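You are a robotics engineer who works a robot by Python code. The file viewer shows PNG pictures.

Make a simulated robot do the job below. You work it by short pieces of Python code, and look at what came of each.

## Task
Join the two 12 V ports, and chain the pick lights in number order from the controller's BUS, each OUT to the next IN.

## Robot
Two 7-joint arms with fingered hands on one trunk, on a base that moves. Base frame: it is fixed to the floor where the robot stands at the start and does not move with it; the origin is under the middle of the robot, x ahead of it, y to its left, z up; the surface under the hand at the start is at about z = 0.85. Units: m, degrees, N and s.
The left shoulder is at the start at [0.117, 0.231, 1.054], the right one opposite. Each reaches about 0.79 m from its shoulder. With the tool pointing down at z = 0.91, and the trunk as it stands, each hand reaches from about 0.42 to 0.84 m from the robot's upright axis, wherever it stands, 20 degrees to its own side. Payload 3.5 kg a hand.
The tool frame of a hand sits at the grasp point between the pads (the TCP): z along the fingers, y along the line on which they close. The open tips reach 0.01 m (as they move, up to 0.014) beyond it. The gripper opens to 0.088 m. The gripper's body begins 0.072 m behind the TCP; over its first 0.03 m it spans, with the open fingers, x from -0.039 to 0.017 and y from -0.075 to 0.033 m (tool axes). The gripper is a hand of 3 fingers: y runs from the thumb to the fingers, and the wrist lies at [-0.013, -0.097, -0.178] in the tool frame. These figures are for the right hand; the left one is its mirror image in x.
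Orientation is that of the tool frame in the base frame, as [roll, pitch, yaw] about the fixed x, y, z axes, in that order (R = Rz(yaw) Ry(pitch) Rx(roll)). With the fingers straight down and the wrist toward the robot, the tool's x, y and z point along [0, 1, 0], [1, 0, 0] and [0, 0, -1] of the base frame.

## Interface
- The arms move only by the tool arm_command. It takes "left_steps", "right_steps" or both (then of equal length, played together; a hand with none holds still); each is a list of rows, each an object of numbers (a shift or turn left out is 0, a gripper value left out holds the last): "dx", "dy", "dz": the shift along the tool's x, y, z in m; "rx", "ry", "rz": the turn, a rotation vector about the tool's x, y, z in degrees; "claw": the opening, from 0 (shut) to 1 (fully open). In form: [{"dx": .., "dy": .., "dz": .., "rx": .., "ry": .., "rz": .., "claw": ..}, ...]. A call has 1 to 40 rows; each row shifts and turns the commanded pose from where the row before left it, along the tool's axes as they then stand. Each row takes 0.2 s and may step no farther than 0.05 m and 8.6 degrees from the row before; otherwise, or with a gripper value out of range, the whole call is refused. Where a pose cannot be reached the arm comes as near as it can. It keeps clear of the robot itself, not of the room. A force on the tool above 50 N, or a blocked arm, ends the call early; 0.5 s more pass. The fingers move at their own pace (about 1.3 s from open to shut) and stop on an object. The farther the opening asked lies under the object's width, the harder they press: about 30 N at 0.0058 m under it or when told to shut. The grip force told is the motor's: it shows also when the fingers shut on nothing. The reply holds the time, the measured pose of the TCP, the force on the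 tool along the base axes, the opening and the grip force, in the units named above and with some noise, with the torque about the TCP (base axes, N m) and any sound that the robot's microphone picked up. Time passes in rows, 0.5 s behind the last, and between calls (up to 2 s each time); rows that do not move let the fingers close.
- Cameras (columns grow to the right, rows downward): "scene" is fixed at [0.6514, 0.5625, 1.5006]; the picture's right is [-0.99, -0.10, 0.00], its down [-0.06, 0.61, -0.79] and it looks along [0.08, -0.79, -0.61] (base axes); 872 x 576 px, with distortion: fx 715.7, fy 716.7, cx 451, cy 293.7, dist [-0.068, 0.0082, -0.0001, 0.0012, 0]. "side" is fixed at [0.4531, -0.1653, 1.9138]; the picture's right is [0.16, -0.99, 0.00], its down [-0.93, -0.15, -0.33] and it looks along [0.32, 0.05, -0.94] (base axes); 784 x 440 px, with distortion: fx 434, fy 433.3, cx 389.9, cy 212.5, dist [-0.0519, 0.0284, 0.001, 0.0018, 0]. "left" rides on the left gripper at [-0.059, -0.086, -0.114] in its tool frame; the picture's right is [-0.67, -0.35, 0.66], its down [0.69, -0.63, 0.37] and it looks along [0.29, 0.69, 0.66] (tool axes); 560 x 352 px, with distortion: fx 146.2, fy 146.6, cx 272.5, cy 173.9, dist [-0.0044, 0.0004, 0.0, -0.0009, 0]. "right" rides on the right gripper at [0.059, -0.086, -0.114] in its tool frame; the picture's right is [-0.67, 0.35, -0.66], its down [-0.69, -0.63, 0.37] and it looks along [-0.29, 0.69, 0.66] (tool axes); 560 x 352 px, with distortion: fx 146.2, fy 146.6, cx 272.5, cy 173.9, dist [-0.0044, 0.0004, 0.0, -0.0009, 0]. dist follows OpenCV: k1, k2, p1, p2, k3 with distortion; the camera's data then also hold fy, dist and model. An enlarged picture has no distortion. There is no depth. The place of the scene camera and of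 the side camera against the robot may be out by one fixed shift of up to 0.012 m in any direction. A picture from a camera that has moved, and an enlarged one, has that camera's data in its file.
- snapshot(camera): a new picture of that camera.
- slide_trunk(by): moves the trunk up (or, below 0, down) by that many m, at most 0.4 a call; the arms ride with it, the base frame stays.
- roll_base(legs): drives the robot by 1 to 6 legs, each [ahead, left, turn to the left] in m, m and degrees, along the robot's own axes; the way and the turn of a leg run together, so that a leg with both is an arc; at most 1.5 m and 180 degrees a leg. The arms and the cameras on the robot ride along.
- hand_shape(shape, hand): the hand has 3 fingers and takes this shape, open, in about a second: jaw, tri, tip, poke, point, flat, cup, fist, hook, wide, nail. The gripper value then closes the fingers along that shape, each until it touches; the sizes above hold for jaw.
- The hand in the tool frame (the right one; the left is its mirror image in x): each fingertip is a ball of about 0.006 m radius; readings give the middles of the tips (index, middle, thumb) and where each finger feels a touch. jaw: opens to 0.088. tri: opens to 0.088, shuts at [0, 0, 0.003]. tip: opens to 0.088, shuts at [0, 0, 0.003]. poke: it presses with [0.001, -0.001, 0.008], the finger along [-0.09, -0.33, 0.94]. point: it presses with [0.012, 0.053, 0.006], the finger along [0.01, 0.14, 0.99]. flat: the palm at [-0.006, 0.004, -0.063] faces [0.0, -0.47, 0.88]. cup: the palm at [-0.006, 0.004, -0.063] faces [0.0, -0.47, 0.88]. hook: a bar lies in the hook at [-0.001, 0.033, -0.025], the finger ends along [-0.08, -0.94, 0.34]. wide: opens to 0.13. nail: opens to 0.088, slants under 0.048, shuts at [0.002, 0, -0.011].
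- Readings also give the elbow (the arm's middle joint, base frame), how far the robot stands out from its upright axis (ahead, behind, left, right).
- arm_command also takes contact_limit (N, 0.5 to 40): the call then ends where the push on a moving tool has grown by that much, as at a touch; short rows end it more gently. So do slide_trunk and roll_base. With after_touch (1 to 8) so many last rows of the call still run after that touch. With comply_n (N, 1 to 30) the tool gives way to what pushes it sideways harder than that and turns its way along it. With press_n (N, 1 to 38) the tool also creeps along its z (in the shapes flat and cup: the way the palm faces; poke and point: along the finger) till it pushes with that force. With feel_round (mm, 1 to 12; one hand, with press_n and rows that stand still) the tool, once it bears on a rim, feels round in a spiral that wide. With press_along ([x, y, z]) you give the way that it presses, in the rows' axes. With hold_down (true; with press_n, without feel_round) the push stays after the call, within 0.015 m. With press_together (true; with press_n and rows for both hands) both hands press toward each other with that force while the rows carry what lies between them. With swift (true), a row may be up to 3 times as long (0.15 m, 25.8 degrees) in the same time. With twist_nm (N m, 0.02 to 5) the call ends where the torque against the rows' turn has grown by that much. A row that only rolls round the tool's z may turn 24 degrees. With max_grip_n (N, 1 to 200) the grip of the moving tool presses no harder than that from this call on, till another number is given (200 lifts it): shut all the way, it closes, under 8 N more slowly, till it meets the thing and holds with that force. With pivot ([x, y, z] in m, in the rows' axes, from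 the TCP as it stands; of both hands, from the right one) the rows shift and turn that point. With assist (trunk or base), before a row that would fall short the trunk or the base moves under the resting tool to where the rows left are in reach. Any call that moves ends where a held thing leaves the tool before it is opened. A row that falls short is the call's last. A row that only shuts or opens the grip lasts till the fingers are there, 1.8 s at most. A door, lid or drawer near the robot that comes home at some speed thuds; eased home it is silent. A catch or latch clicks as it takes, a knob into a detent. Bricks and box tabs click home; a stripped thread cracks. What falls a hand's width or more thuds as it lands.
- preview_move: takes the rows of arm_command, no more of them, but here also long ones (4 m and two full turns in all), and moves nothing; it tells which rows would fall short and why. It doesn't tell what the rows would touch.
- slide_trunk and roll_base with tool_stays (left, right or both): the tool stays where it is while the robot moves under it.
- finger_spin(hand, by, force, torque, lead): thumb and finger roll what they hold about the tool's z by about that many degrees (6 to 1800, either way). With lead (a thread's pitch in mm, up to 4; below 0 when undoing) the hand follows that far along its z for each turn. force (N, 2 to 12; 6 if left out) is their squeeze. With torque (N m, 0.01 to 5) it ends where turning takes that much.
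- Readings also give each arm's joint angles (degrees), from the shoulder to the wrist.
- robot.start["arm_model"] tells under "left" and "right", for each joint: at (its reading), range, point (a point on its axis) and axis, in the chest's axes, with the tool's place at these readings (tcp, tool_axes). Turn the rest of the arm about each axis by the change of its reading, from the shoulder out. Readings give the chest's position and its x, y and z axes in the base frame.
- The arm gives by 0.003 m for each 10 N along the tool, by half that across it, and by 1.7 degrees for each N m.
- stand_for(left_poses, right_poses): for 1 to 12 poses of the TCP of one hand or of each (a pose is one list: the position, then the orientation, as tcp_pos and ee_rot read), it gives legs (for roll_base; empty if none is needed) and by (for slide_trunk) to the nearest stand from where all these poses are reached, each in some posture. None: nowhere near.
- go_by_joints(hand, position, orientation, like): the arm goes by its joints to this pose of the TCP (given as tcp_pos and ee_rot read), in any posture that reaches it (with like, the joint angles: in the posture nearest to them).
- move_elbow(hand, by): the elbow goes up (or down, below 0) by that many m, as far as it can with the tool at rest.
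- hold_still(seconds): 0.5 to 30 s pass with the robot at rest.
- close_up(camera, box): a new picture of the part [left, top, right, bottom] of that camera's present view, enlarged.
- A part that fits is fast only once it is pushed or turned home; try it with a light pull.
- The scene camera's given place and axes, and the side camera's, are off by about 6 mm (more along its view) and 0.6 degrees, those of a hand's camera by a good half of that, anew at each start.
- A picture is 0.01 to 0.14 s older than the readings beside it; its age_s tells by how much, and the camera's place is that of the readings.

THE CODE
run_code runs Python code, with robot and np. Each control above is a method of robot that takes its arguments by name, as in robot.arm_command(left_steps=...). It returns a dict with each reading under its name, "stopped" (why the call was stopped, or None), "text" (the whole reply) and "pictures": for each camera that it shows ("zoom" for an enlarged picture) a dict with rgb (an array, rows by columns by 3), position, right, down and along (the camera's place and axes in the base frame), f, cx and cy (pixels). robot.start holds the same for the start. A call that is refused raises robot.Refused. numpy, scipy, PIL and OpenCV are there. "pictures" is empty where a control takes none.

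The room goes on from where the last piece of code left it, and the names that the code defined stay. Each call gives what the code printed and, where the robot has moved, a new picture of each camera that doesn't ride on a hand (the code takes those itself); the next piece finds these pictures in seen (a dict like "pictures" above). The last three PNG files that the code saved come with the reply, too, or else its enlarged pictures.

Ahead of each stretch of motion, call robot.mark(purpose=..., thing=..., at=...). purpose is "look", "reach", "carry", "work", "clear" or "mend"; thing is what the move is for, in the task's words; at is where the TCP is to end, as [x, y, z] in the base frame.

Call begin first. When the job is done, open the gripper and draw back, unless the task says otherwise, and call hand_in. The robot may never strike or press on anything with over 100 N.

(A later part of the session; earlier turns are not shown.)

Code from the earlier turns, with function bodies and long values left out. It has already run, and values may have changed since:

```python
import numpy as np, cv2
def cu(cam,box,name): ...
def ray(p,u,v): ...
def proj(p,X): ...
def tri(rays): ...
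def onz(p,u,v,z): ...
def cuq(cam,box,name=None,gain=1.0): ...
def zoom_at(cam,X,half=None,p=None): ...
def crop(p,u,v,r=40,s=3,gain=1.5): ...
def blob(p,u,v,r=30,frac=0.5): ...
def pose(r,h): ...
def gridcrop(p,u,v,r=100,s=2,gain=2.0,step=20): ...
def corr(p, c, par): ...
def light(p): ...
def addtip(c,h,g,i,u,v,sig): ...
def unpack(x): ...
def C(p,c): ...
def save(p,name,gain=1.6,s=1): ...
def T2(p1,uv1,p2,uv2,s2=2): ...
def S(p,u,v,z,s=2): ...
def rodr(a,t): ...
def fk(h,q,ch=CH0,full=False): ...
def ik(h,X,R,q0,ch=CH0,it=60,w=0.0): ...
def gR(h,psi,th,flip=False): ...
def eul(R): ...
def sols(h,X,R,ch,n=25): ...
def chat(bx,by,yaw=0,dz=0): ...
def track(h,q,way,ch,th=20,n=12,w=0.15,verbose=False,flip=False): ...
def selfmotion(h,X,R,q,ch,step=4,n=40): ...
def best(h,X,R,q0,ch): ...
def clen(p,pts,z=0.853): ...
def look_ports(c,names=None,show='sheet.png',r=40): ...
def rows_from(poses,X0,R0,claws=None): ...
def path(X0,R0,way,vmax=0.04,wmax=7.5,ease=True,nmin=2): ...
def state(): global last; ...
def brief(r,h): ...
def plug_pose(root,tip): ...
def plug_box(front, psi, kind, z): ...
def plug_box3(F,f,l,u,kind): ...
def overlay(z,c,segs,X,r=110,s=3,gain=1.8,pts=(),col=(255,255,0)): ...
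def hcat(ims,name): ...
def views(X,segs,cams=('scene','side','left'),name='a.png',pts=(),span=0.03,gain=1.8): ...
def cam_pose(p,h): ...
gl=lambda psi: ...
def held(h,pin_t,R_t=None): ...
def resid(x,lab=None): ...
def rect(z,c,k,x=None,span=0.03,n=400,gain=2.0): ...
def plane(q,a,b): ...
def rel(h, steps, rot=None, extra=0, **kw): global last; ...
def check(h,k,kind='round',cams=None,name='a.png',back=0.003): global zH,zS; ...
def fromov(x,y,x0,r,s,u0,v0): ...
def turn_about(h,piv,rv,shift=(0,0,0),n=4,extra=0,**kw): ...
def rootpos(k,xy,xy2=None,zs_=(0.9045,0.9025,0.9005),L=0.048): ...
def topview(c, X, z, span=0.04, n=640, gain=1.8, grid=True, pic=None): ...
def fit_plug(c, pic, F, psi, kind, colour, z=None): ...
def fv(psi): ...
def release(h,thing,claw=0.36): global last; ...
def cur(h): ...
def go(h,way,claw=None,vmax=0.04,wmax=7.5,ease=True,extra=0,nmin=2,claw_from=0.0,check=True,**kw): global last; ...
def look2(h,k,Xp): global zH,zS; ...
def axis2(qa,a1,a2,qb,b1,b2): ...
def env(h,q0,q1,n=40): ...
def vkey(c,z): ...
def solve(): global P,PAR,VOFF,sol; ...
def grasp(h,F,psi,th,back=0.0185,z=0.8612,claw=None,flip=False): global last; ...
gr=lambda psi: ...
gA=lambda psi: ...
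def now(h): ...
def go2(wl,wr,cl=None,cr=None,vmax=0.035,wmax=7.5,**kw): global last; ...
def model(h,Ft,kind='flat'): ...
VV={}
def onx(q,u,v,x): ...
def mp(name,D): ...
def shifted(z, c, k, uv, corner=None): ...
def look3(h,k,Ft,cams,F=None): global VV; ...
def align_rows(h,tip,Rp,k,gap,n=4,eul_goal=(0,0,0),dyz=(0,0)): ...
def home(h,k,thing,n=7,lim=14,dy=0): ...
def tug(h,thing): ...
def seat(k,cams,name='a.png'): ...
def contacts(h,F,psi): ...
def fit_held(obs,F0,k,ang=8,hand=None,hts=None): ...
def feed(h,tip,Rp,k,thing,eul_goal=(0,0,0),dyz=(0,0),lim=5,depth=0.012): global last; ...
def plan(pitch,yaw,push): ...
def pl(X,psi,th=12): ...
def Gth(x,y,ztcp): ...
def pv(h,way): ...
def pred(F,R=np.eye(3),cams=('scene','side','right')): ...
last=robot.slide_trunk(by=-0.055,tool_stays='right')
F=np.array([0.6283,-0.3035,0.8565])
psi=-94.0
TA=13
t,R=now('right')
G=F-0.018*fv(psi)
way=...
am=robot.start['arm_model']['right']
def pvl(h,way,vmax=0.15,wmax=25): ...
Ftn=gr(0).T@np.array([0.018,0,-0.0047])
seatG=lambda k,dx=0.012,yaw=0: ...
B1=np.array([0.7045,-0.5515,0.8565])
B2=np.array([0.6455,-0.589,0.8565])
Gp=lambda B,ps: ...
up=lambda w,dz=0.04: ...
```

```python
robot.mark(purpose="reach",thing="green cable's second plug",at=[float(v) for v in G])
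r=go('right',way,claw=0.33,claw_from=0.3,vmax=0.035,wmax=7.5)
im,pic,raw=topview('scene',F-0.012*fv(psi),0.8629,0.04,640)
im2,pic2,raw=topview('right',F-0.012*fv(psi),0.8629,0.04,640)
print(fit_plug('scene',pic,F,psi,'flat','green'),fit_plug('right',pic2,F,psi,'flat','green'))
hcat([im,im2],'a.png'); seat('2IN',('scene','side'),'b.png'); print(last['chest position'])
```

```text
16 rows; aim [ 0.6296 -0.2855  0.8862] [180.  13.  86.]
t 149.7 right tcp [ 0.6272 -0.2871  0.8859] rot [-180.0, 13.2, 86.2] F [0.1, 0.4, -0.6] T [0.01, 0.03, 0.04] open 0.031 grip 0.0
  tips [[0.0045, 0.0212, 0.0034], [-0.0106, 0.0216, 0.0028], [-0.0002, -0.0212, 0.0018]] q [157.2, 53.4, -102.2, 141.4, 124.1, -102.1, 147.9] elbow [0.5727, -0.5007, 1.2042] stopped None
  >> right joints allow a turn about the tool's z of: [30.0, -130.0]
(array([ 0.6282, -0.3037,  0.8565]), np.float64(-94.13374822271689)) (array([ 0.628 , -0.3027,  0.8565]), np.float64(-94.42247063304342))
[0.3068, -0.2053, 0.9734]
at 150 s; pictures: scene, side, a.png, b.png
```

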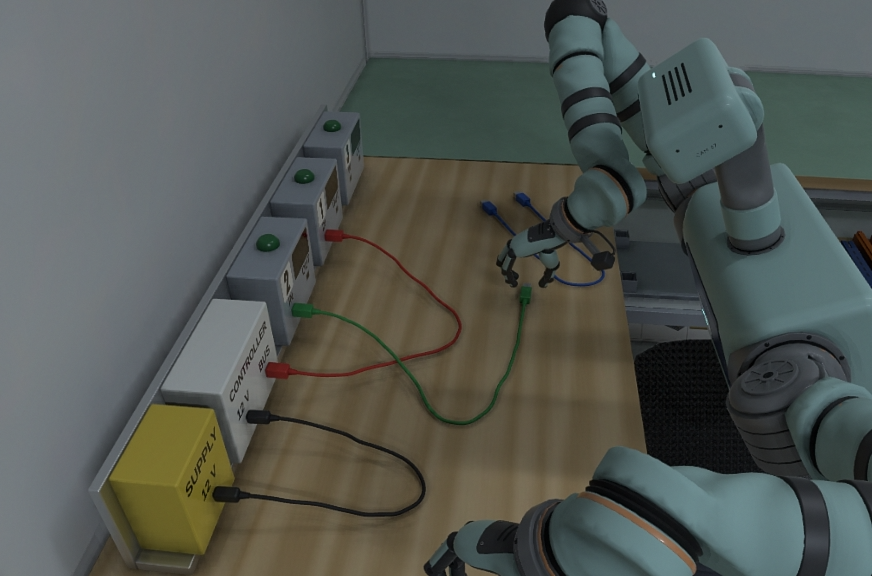

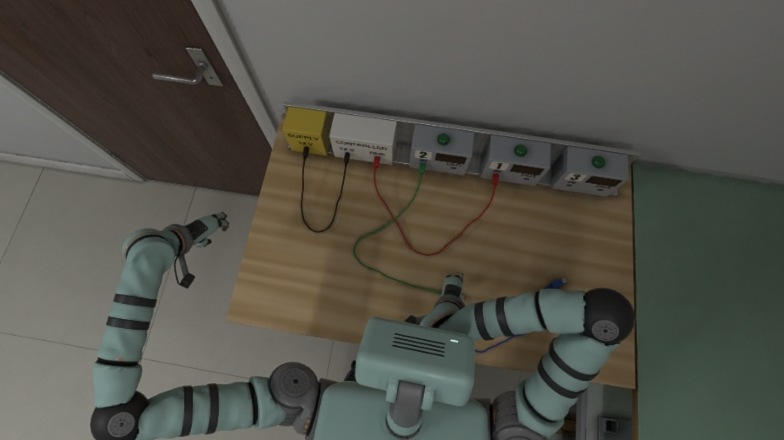

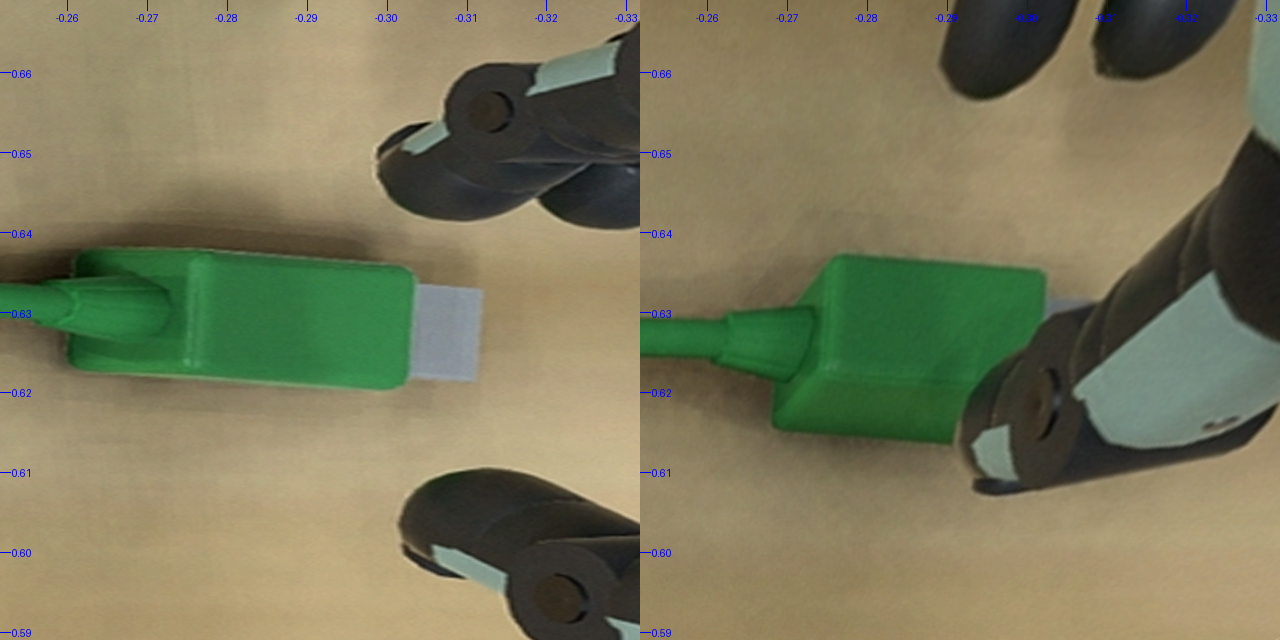

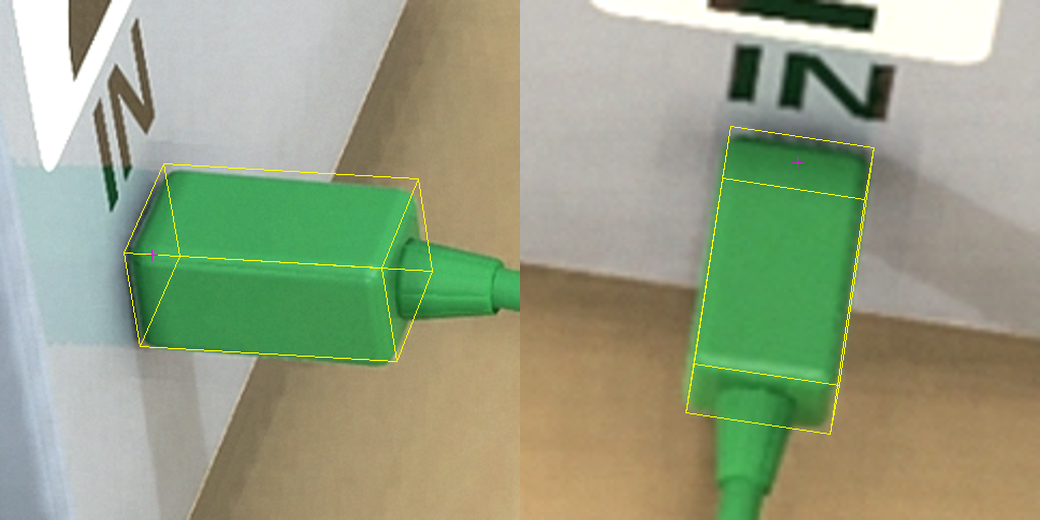

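```python
F=np.array([0.6282,-0.3034,0.8565]); psi=-94.2
grasp('right',F,psi,TA,back=0.018,z=0.8610)
im,pic,raw=topview('scene',F-0.012*fv(psi),0.8629,0.04,640)
F,psi=fit_plug('scene',pic,F,psi,'flat','green'); print(F,psi)
contacts('right',F,psi)
im2,pic2,raw=topview('right',F-0.012*fv(psi),0.8629,0.04,640)
hcat([im,im2],'a.png')
t,R=now('right'); F_t=R.T@(F-t); print(F_t)
```

```text
4 rows; aim [ 0.6295 -0.2854  0.861 ] [180.   13.   85.8]
t 151.6 right tcp [ 0.6275 -0.2858  0.8613] rot [-180.0, 13.0, 85.8] F [-0.4, 0.4, 1.4] T [0.07, -0.01, 0.01] open 0.0311 grip 0.1
  tips [[0.0048, 0.02, 0.0037], [-0.0106, 0.0216, 0.0028], [-0.0002, -0.0212, 0.0018]] q [154.3, 50.8, -104.1, 142.3, 119.3, -100.7, 151.8] elbow [0.589, -0.4895, 1.1962] stopped stopped in row 4 (right hand): the force on the tool changed by as much as was asked; the commanded pose now lies on the row's line, as far along as the tool got
  >> right_touch: [[0.0082, 0.0214, 0.0096], -, -]
  >> right joints allow a turn about the tool's z of: [30.0, -10.0]
  >> stopped in row 4 (right hand): the force on the tool changed by as much as was asked; the commanded pose now lies on the row's line, as far along as the tool got
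[ 0.6282 -0.3037  0.8565] -94.28507344400256
tips in plug frame mm [[-22.1, 18.9, -0.2], [-7.3, 20.5, 4.2], [-17.6, -22.3, 2.8]]
touch [[-24.1, 20.2, -6.7]]
[-0.0167  0.0011  0.0085]
at 152 s; pictures: scene, side, a.png
```

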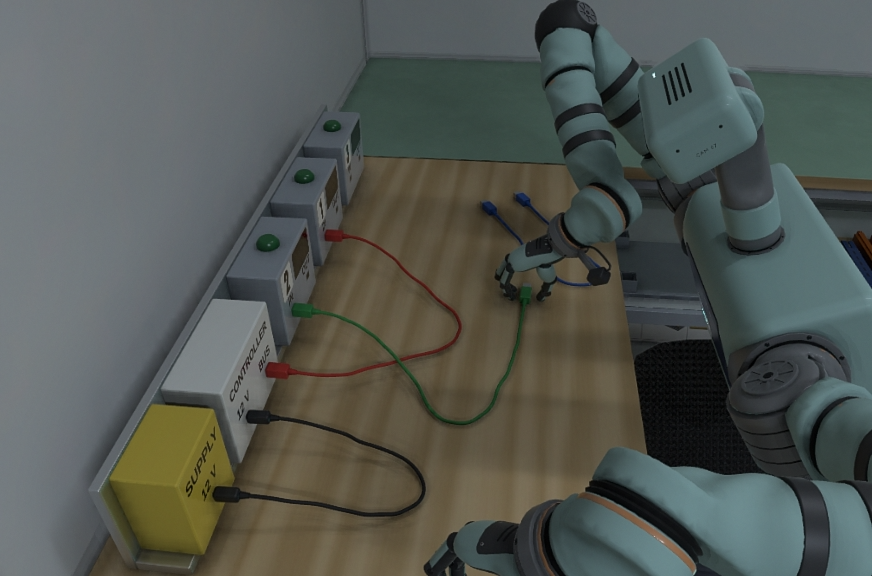

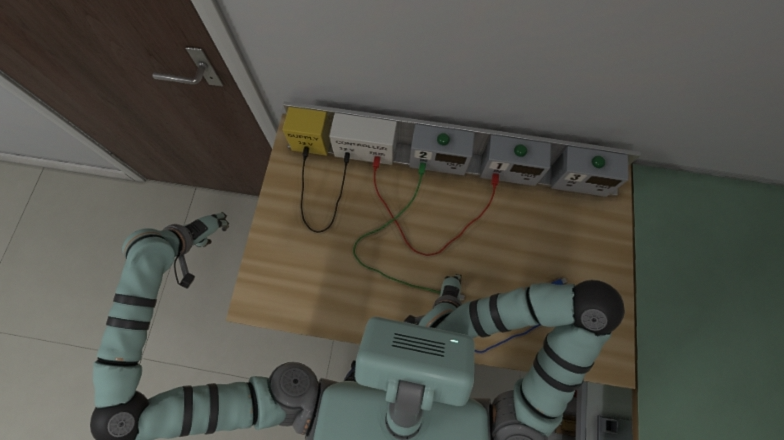

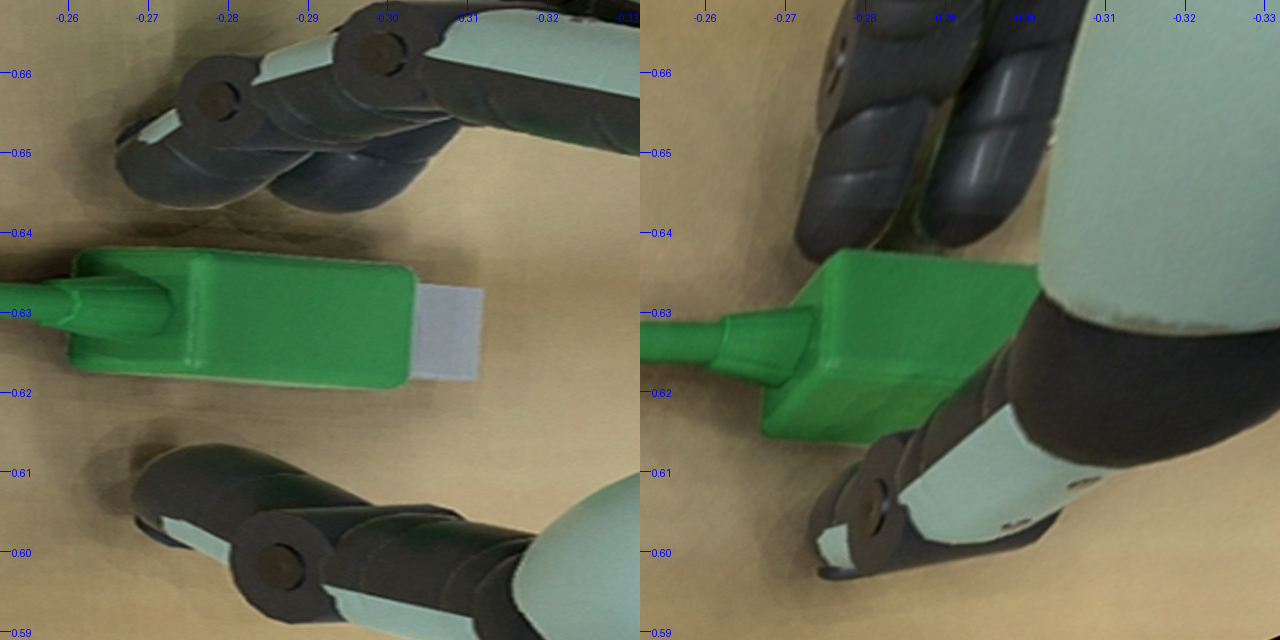

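```python
last=robot.arm_command(right_steps=[dict(claw=0.0)],max_grip_n=25); brief(last,'right')
im,pic,raw=topview('scene',F-0.012*fv(psi),0.8629,0.04,640)
F,psi=fit_plug('scene',pic,F,psi,'flat','green'); print(F,psi)
contacts('right',F,psi)
im2,pic2,raw=topview('right',F-0.012*fv(psi),0.8629,0.04,640)
hcat([im,im2],'a.png')
t,R=now('right'); F_t=R.T@(F-t); print(F_t)
```

```text
t 153.0 right tcp [ 0.6275 -0.2862  0.8613] rot [-180.0, 13.0, 85.8] F [-0.5, -0.8, 2.0] T [-0.02, -0.03, 0.02] open 0.012 grip 17.4
  tips [[0.0062, 0.0087, 0.0036], [-0.0089, 0.0091, 0.0036], [-0.0002, -0.013, 0.002]] q [154.3, 50.9, -104.1, 142.4, 119.4, -100.7, 151.8] elbow [0.589, -0.4895, 1.1962] stopped None
  >> left_mean force: [0.09, -0.05, -0.16]
  >> right_mean force: [0.34, -0.02, 1.86]
  >> right_touch: [[0.0057, 0.0052, 0.0029], [-0.0084, 0.0061, 0.0029], [-0.0004, -0.0097, 0.0023]]
  >> right joints allow a turn about the tool's z of: [30.0, -10.0]
[ 0.6249 -0.3036  0.8565] -93.71260791895898
tips in plug frame mm [[-23.0, 11.0, -0.2], [-8.2, 11.2, 3.2], [-17.3, -10.8, 2.8]]
touch [[-22.7, 7.5, 0.6], [-8.9, 8.2, 3.8], [-17.0, -7.5, 2.6]]
[-0.0163 -0.0021  0.0086]
at 153 s; pictures: scene, side, a.png
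```

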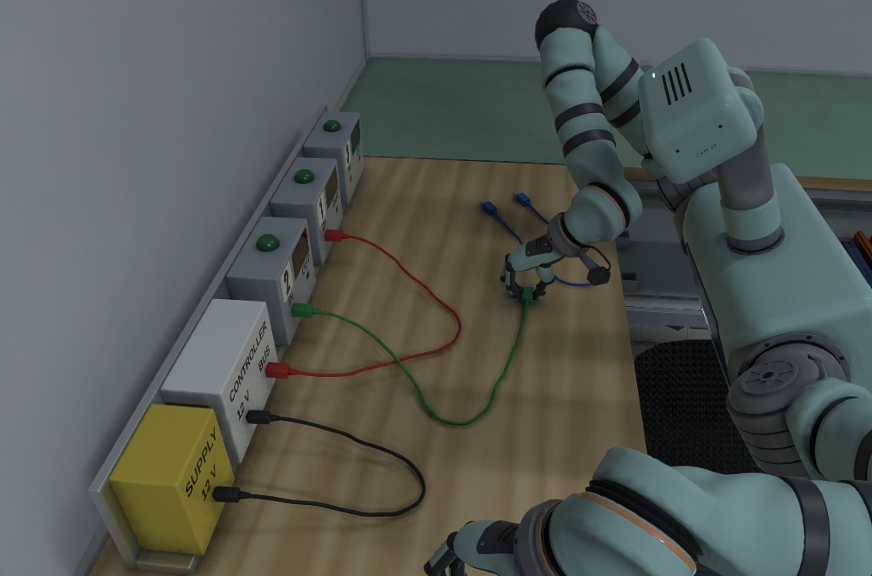

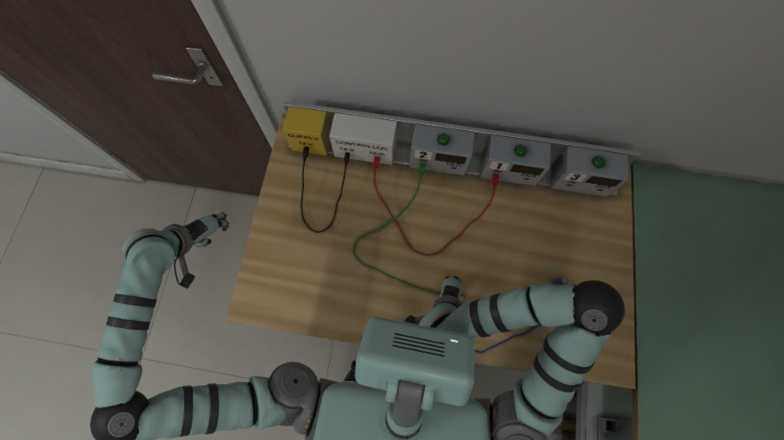

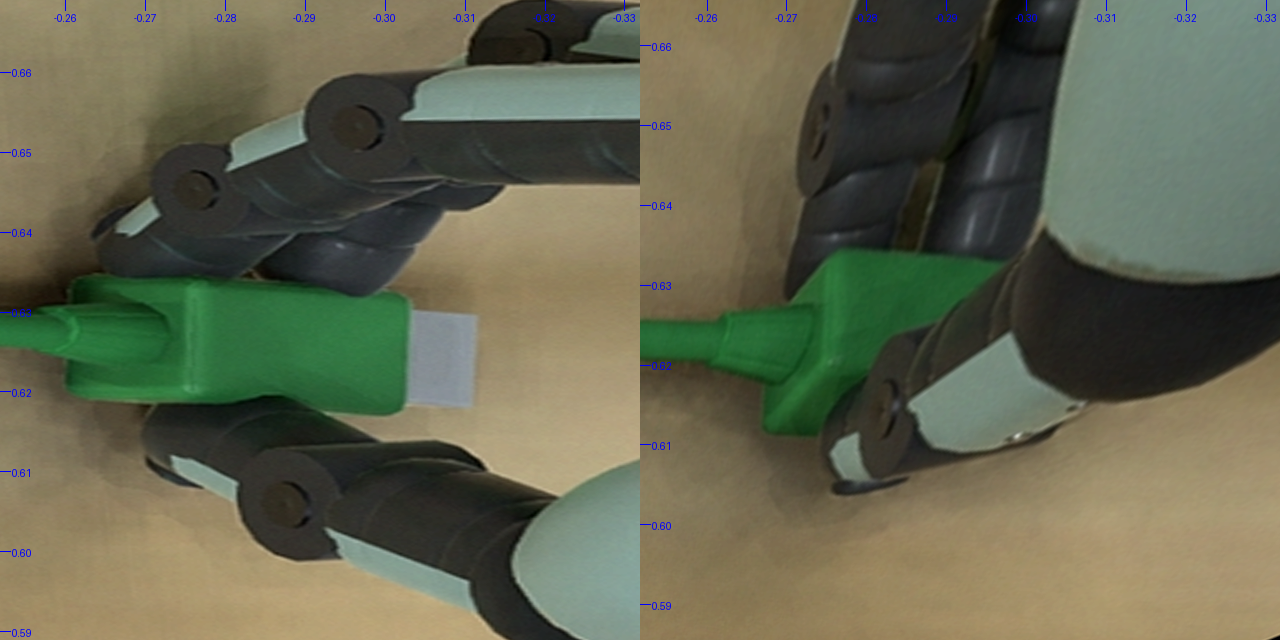

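```python
k='1OUT'; t,R=now('right'); Rg=gR('right',1.5,TA-1)
pre=P[k]-[0.0255,0,0]-Rg@F_t+[0,0.001,-0.001]
robot.mark(purpose="carry",thing="green cable's second plug to light 1 OUT",at=[float(v) for v in pre])
r=go('right',[(t+[0.006,-0.004,0.03],gr(-90)),(np.array([0.735,-0.385,0.93]),gr(-46)),(pre+[-0.04,0.002,0.004],gr(-5)),(pre,Rg)],vmax=0.03,wmax=7.5)
Fm=look3('right',k,F_t,('scene','side'))
pred(Fm)
```

```text
16 rows; aim [ 0.9055 -0.4348  0.9067] [-180.    12.  -178.5]
t 157.4 right tcp [ 0.9057 -0.4368  0.9061] rot [179.6, 11.9, -178.8] F [-0.5, 1.0, -0.6] T [0.0, -0.02, -0.02] open 0.0106 grip 18.0
  tips [[0.0046, 0.01, 0.0026], [-0.0097, 0.0094, 0.003], [0.0009, -0.0138, 0.0022]] q [110.3, 71.2, -74.3, 66.0, 156.1, -89.0, -47.9] elbow [0.6074, -0.6186, 1.0391] stopped None
  >> right_touch: [[0.0052, 0.0062, 0.003], [-0.0085, 0.0051, 0.0022], [0.0003, -0.0098, 0.0021]]
  >> right joints allow a turn about the tool's z of: [190.0, -30.0]
scene px/mm 3.6 port [[394.8894 326.3914]]
side px/mm 2.34 port [[389.6269 182.8348]]
right [[324.0282 216.1828]]
scene {'ctl': (436.6, 332.0), 'ctr': (445.7, 310.7), 'cbl': (439.3, 355.4), 'cbr': (448.3, 333.9), 'ftl': (475.1, 329.8), 'ftr': (486.1, 303.3), 'fbl': (479.0, 366.5), 'fbr': (489.9, 339.7), 'rtl': (569.8, 334.2), 'rtr': (579.9, 307.5), 'rbl': (573.2, 370.8), 'rbr': (583.2, 344.0), 'root': (614.0, 340.8)}
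side {'ctl': (376.6, 207.2), 'ctr': (403.9, 211.2), 'cbl': (371.4, 214.0), 'cbr': (398.6, 218.0), 'ftl': (373.1, 229.0), 'ftr': (407.4, 234.1), 'fbl': (365.0, 239.5), 'fbr': (398.9, 244.6), 'rtl': (369.4, 286.6), 'rtr': (403.9, 291.8), 'rbl': (361.2, 296.6), 'rbr': (395.4, 301.7), 'root': (381.0, 317.3)}
right {'ctl': (311.6, 163.4), 'ctr': (295.1, 202.7), 'cbl': (287.8, 165.6), 'cbr': (270.5, 203.9), 'ftl': (297.0, 126.7), 'ftr': (274.6, 175.3), 'fbl': (259.9, 131.6), 'fbr': (236.0, 178.5), 'rtl': (237.0, 45.7), 'rtr': (208.5, 92.0), 'rbl': (200.0, 54.5), 'rbr': (170.2, 99.2), 'root': (176.5, 37.1)}
at 157 s; pictures: scene, side, a.png, b.png
```

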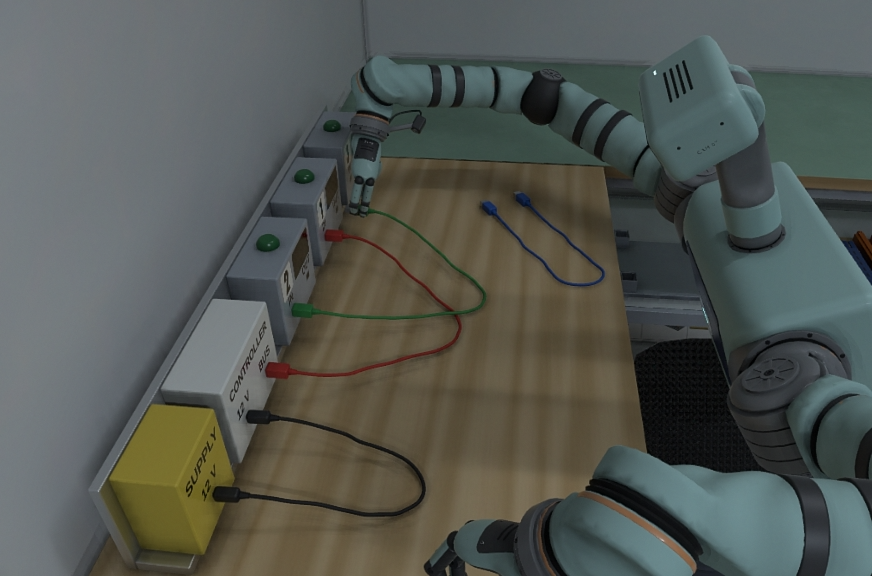

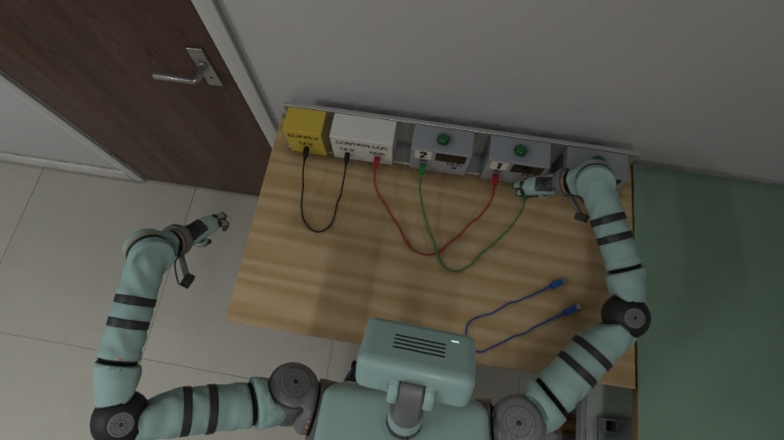

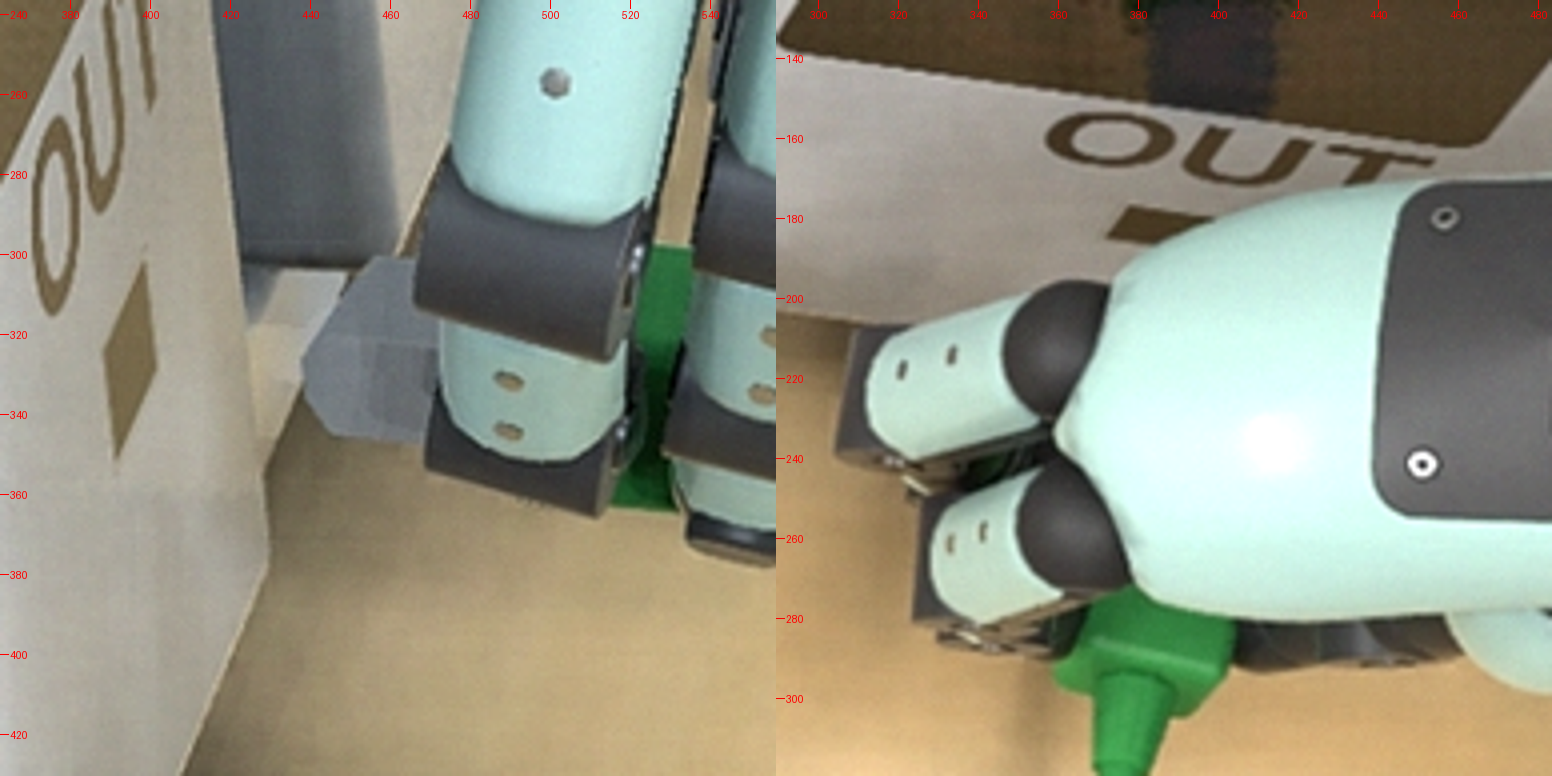

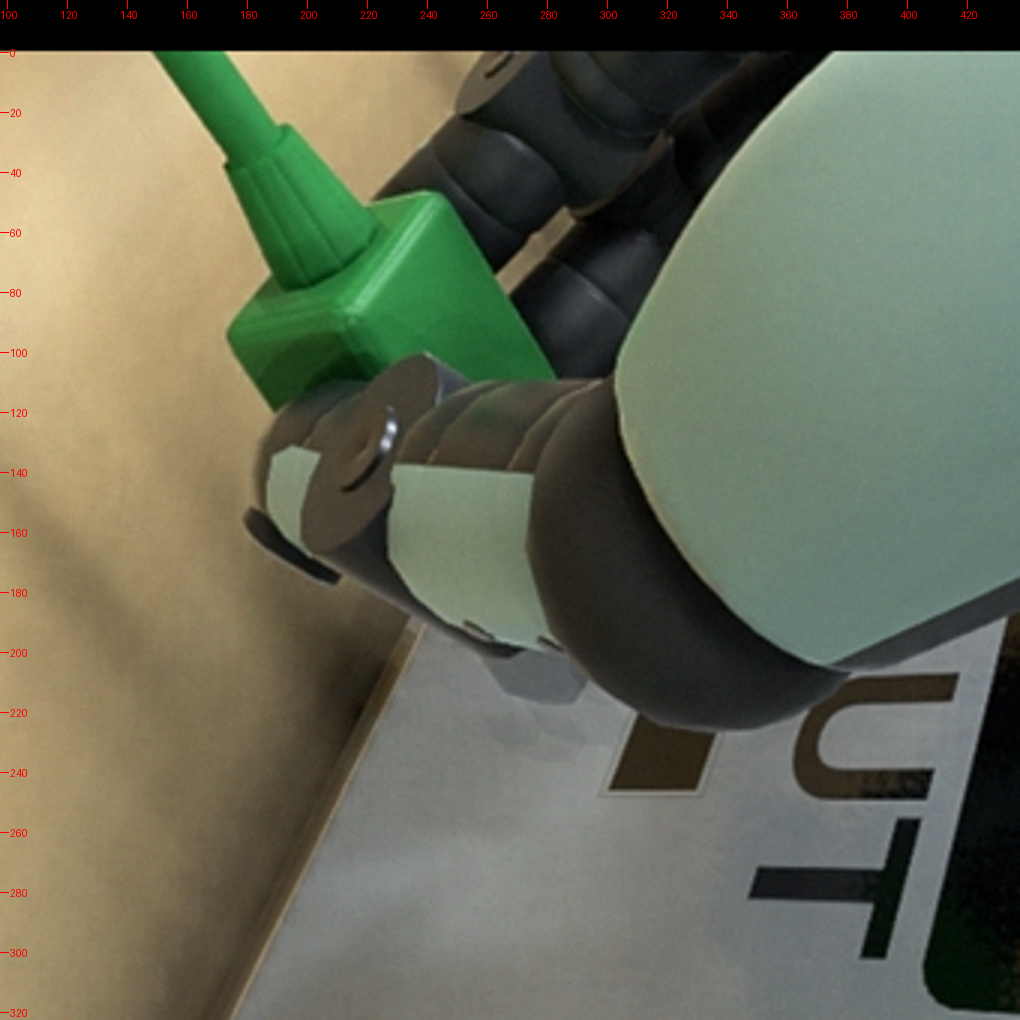

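```python
hcat([gridcrop(VV['scene'],430,325,50,8,2.4,10),gridcrop(VV['side'],383,295,33,12,2.2,10)],'a.png')
hcat([gridcrop(VV['right'],215,75,57,7,2.4,10),gridcrop(VV['right'],295,220,50,8,2.4,10)],'b.png')
```

```text
at 157 s; pictures: a.png, b.png
```

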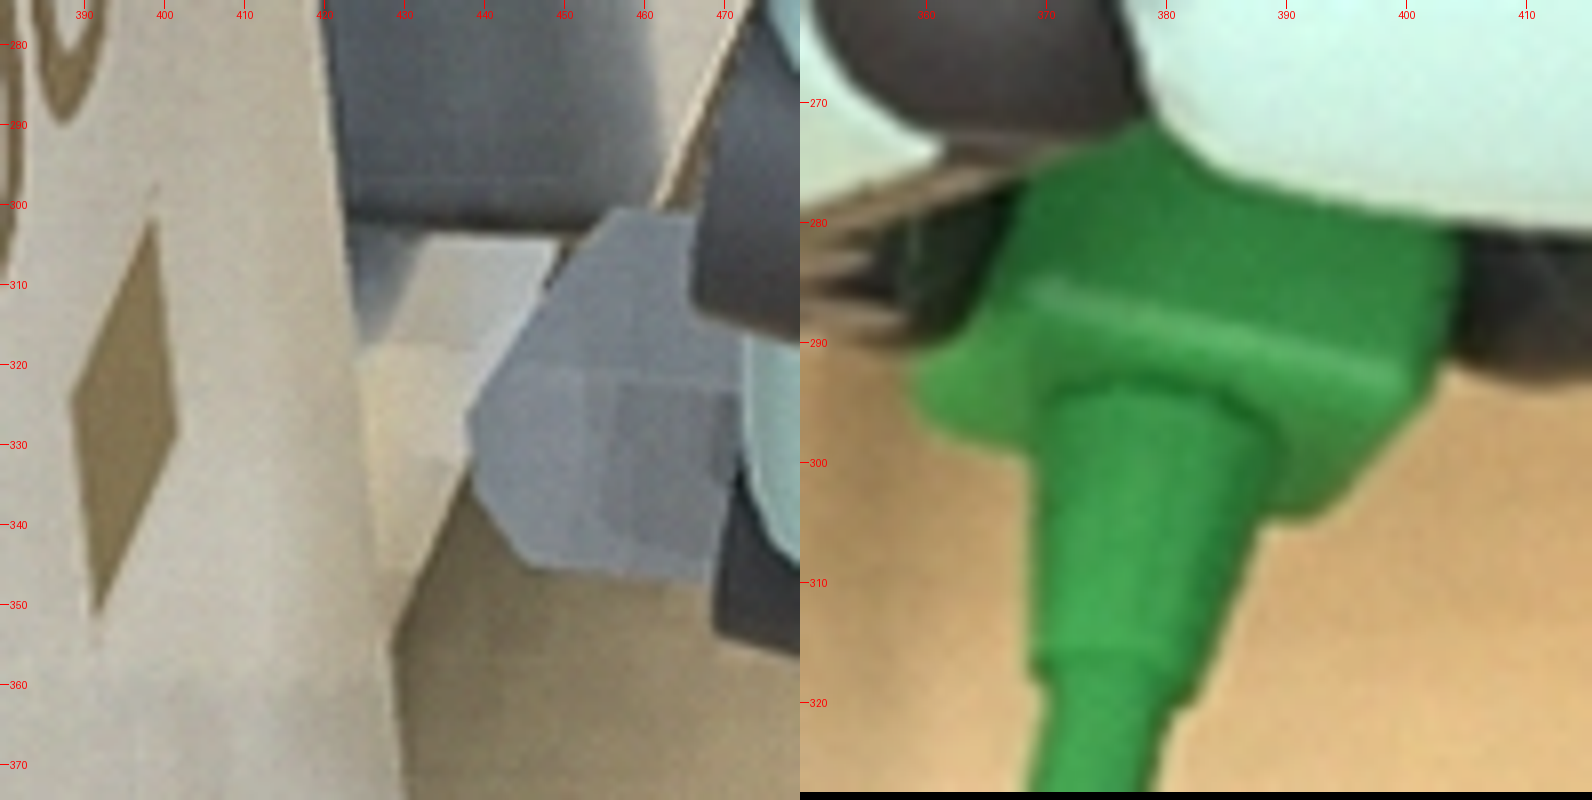

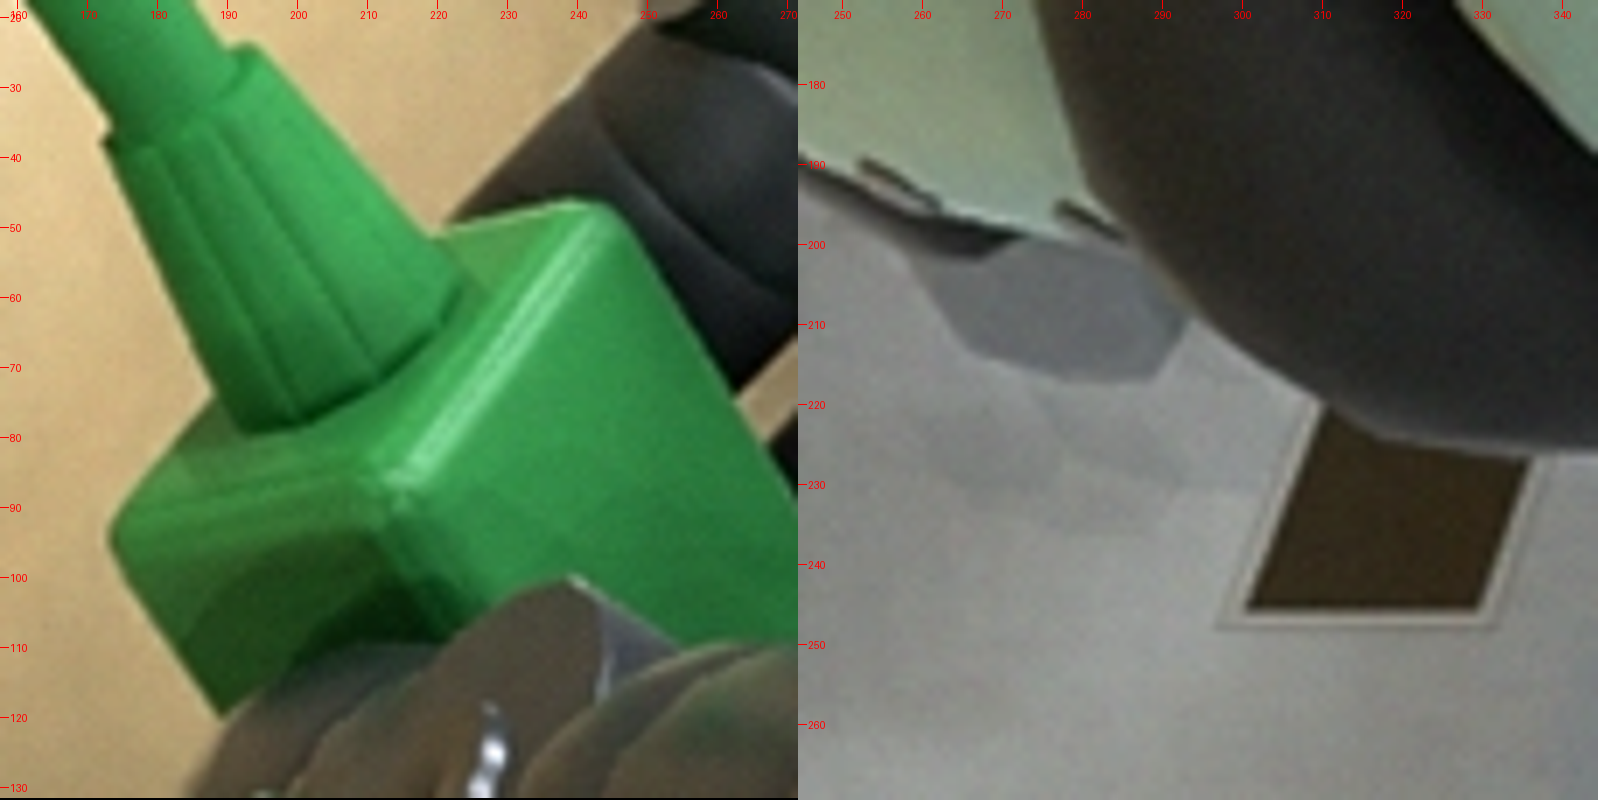

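```python
qs=shifted(VV['scene'],'scene',k,(395,326.6)); qh=shifted(VV['right'],'right',k,(300.2,245.5),'br')
qd=shifted(VV['side'],'side',k,(372,184.7),'bl')
obs=[(qs,.0003,dict(ctl=(443.5,320.5),ctr=(456,300.5),cbl=(446,345.3))),
     (qh,.0005,dict(rtl=(244,46.3),rtr=(212.5,87),rbr=(173,94.5),root=(183,30.7),cbr=(265.5,213.5),ctr=(293.3,209))),
     (qd,.0005,dict(rtl=(367,285),rtr=(401.5,293.5),rbl=(358.7,296.5),rbr=(392.5,304.3),root=(375.3,318.8)))]
Fh,Rp,tip,D=fit_held(obs,Fm,k,hand='right')
Fh3,Rp3,tip3,D=fit_held(obs,Fm,k)
```

```text
scene shift mm [ 0.  -0.   0.1]
right shift mm [-0.8  1.4  0.2]
side shift mm [-0.   0.2 -0.1]
roll,pitch(down),yaw [-0.3 -0.4 -6.2] +- [1.6 0.7 0.6] port - tip end mm [13.9  3.1 -0.4] +- [0.2 0.2 0.2] chi2 11.5 27
[-0.6  0.8  0.2 -0.2 -0.6 -0.4 -0.4 -0.6 -0.5 -0.6 -0.3 -0.4 -0.2 -0.5  0.4 -0.5 -0.6  1.   0.2  0.6  0.1  0.6  0.4 -0.3  0.5  0.1  0.5 -0.3 -0.8
 -1.5]
tips in plug frame [[-21.5, 10.7, -0.1], [-7.4, 11.9, 2.3], [-14.8, -12.5, 0.7]]
roll,pitch(down),yaw [-0.2 -0.2 -6.2] +- [1.6 0.7 0.6] port - tip end mm [13.9  3.1 -0.4] +- [0.2 0.2 0.2] chi2 8.4 25
[-0.6  0.7  0.2 -0.2 -0.5 -0.4 -0.2 -0.7 -0.3 -0.7 -0.2 -0.6 -0.  -0.6  0.5 -0.6 -0.6  0.9  0.2  0.6  0.1  0.6  0.4 -0.3  0.5  0.   0.5 -0.4]
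at 157 s; pictures: none, as the robot has not moved
```

```python
feed('right',tip,Rp,k,"green cable's second plug into light 1 OUT")
seat(k,('scene','side','right'))
```

```text
t 159.5 right tcp [ 0.9192 -0.4355  0.906 ] rot [179.2, 11.4, -172.4] F [-3.8, 0.7, -0.4] T [0.03, 0.01, 0.08] open 0.0113 grip 22.5
  tips [[0.0031, 0.0095, 0.0031], [-0.0084, 0.0103, 0.0037], [0.0007, -0.0132, 0.0022]] q [106.6, 64.0, -62.7, 54.2, 156.7, -103.6, -48.5] elbow [0.6342, -0.5935, 1.0179] stopped stopped in row 8 (right hand): the force on the tool changed by as much as was asked; the commanded pose now lies on the row's line, as far along as the tool got
  >> right_touch: [[0.0027, 0.0073, 0.0031], [-0.0092, 0.0057, 0.0028], [0.0001, -0.0098, 0.0025]]
  >> right joints allow a turn about the tool's z of: [200.0, -30.0]
  >> stopped in row 8 (right hand): the force on the tool changed by as much as was asked; the commanded pose now lies on the row's line, as far along as the tool got
moved [ 0.0133  0.0013 -0.0001] depth by the hand -0.00058011880566744
at 160 s; pictures: scene, side, a.png
```

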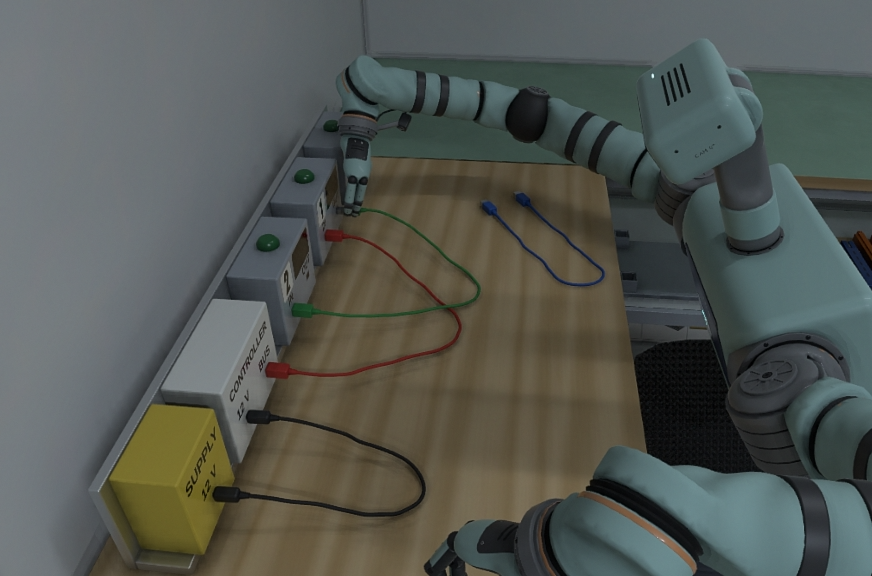

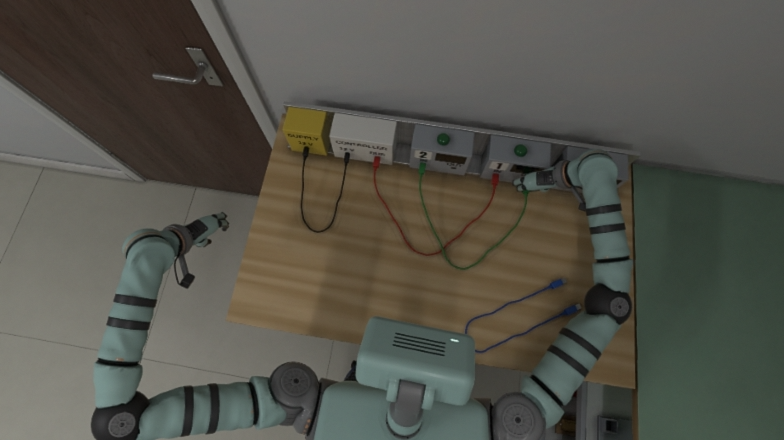

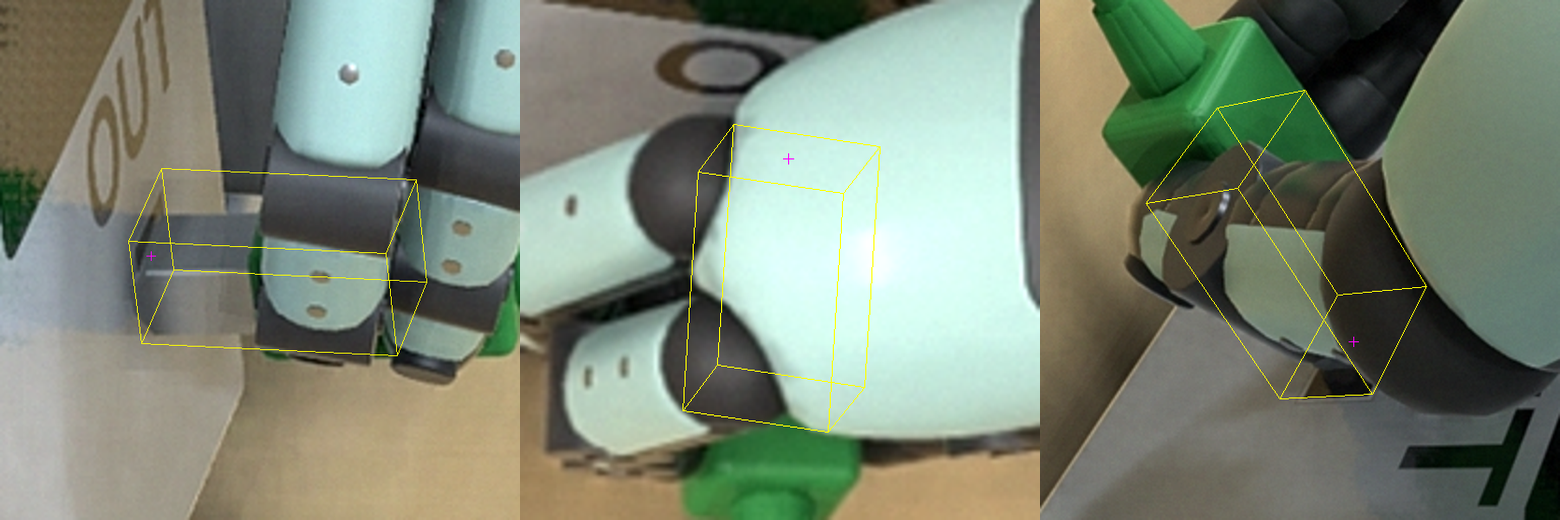

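```python
t,R=now('right'); F_t2=Rg.T@(Fh-pre) 
Fm=look3('right',k,F_t,('scene','side'),F=P[k]-[0.0125,0,0])
pred(Fm)
hcat([gridcrop(VV['scene'],450,300,60,7,2.4,10),gridcrop(VV['side'],385,285,40,10,2.2,10)],'a.png')
hcat([gridcrop(VV['right'],215,75,57,7,2.4,10),gridcrop(VV['right'],295,205,50,8,2.8,10)],'b.png')
```

```text
scene px/mm 3.62 port [[439.9298 332.8399]]
side px/mm 2.33 port [[389.6269 212.6348]]
right [[291.8117 191.2821]]
scene {'ctl': (438.6, 332.0), 'ctr': (448.2, 310.6), 'cbl': (441.5, 355.6), 'cbr': (450.9, 334.1), 'ftl': (477.2, 329.8), 'ftr': (488.7, 303.2), 'fbl': (481.4, 366.7), 'fbr': (492.8, 339.9), 'rtl': (572.4, 334.2), 'rtr': (583.0, 307.4), 'rbl': (576.1, 371.1), 'rbr': (586.6, 344.2), 'root': (617.2, 341.0)}
side {'ctl': (378.4, 210.0), 'ctr': (405.7, 214.1), 'cbl': (373.3, 217.0), 'cbr': (400.4, 221.0), 'ftl': (375.0, 231.8), 'ftr': (409.2, 236.8), 'fbl': (366.9, 242.5), 'fbr': (400.7, 247.5), 'rtl': (371.3, 289.0), 'rtr': (405.7, 294.1), 'rbl': (363.1, 299.2), 'rbr': (397.2, 304.3), 'root': (382.9, 319.6)}
right {'ctl': (311.0, 168.1), 'ctr': (291.6, 205.1), 'cbl': (286.6, 170.4), 'cbr': (266.5, 206.5), 'ftl': (298.0, 127.2), 'ftr': (272.0, 172.1), 'fbl': (260.2, 132.6), 'fbr': (232.6, 175.9), 'rtl': (241.8, 36.8), 'rtr': (209.8, 77.2), 'rbl': (204.4, 46.4), 'rbr': (171.1, 85.6), 'root': (181.7, 22.1)}
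at 160 s; pictures: a.png, b.png
```

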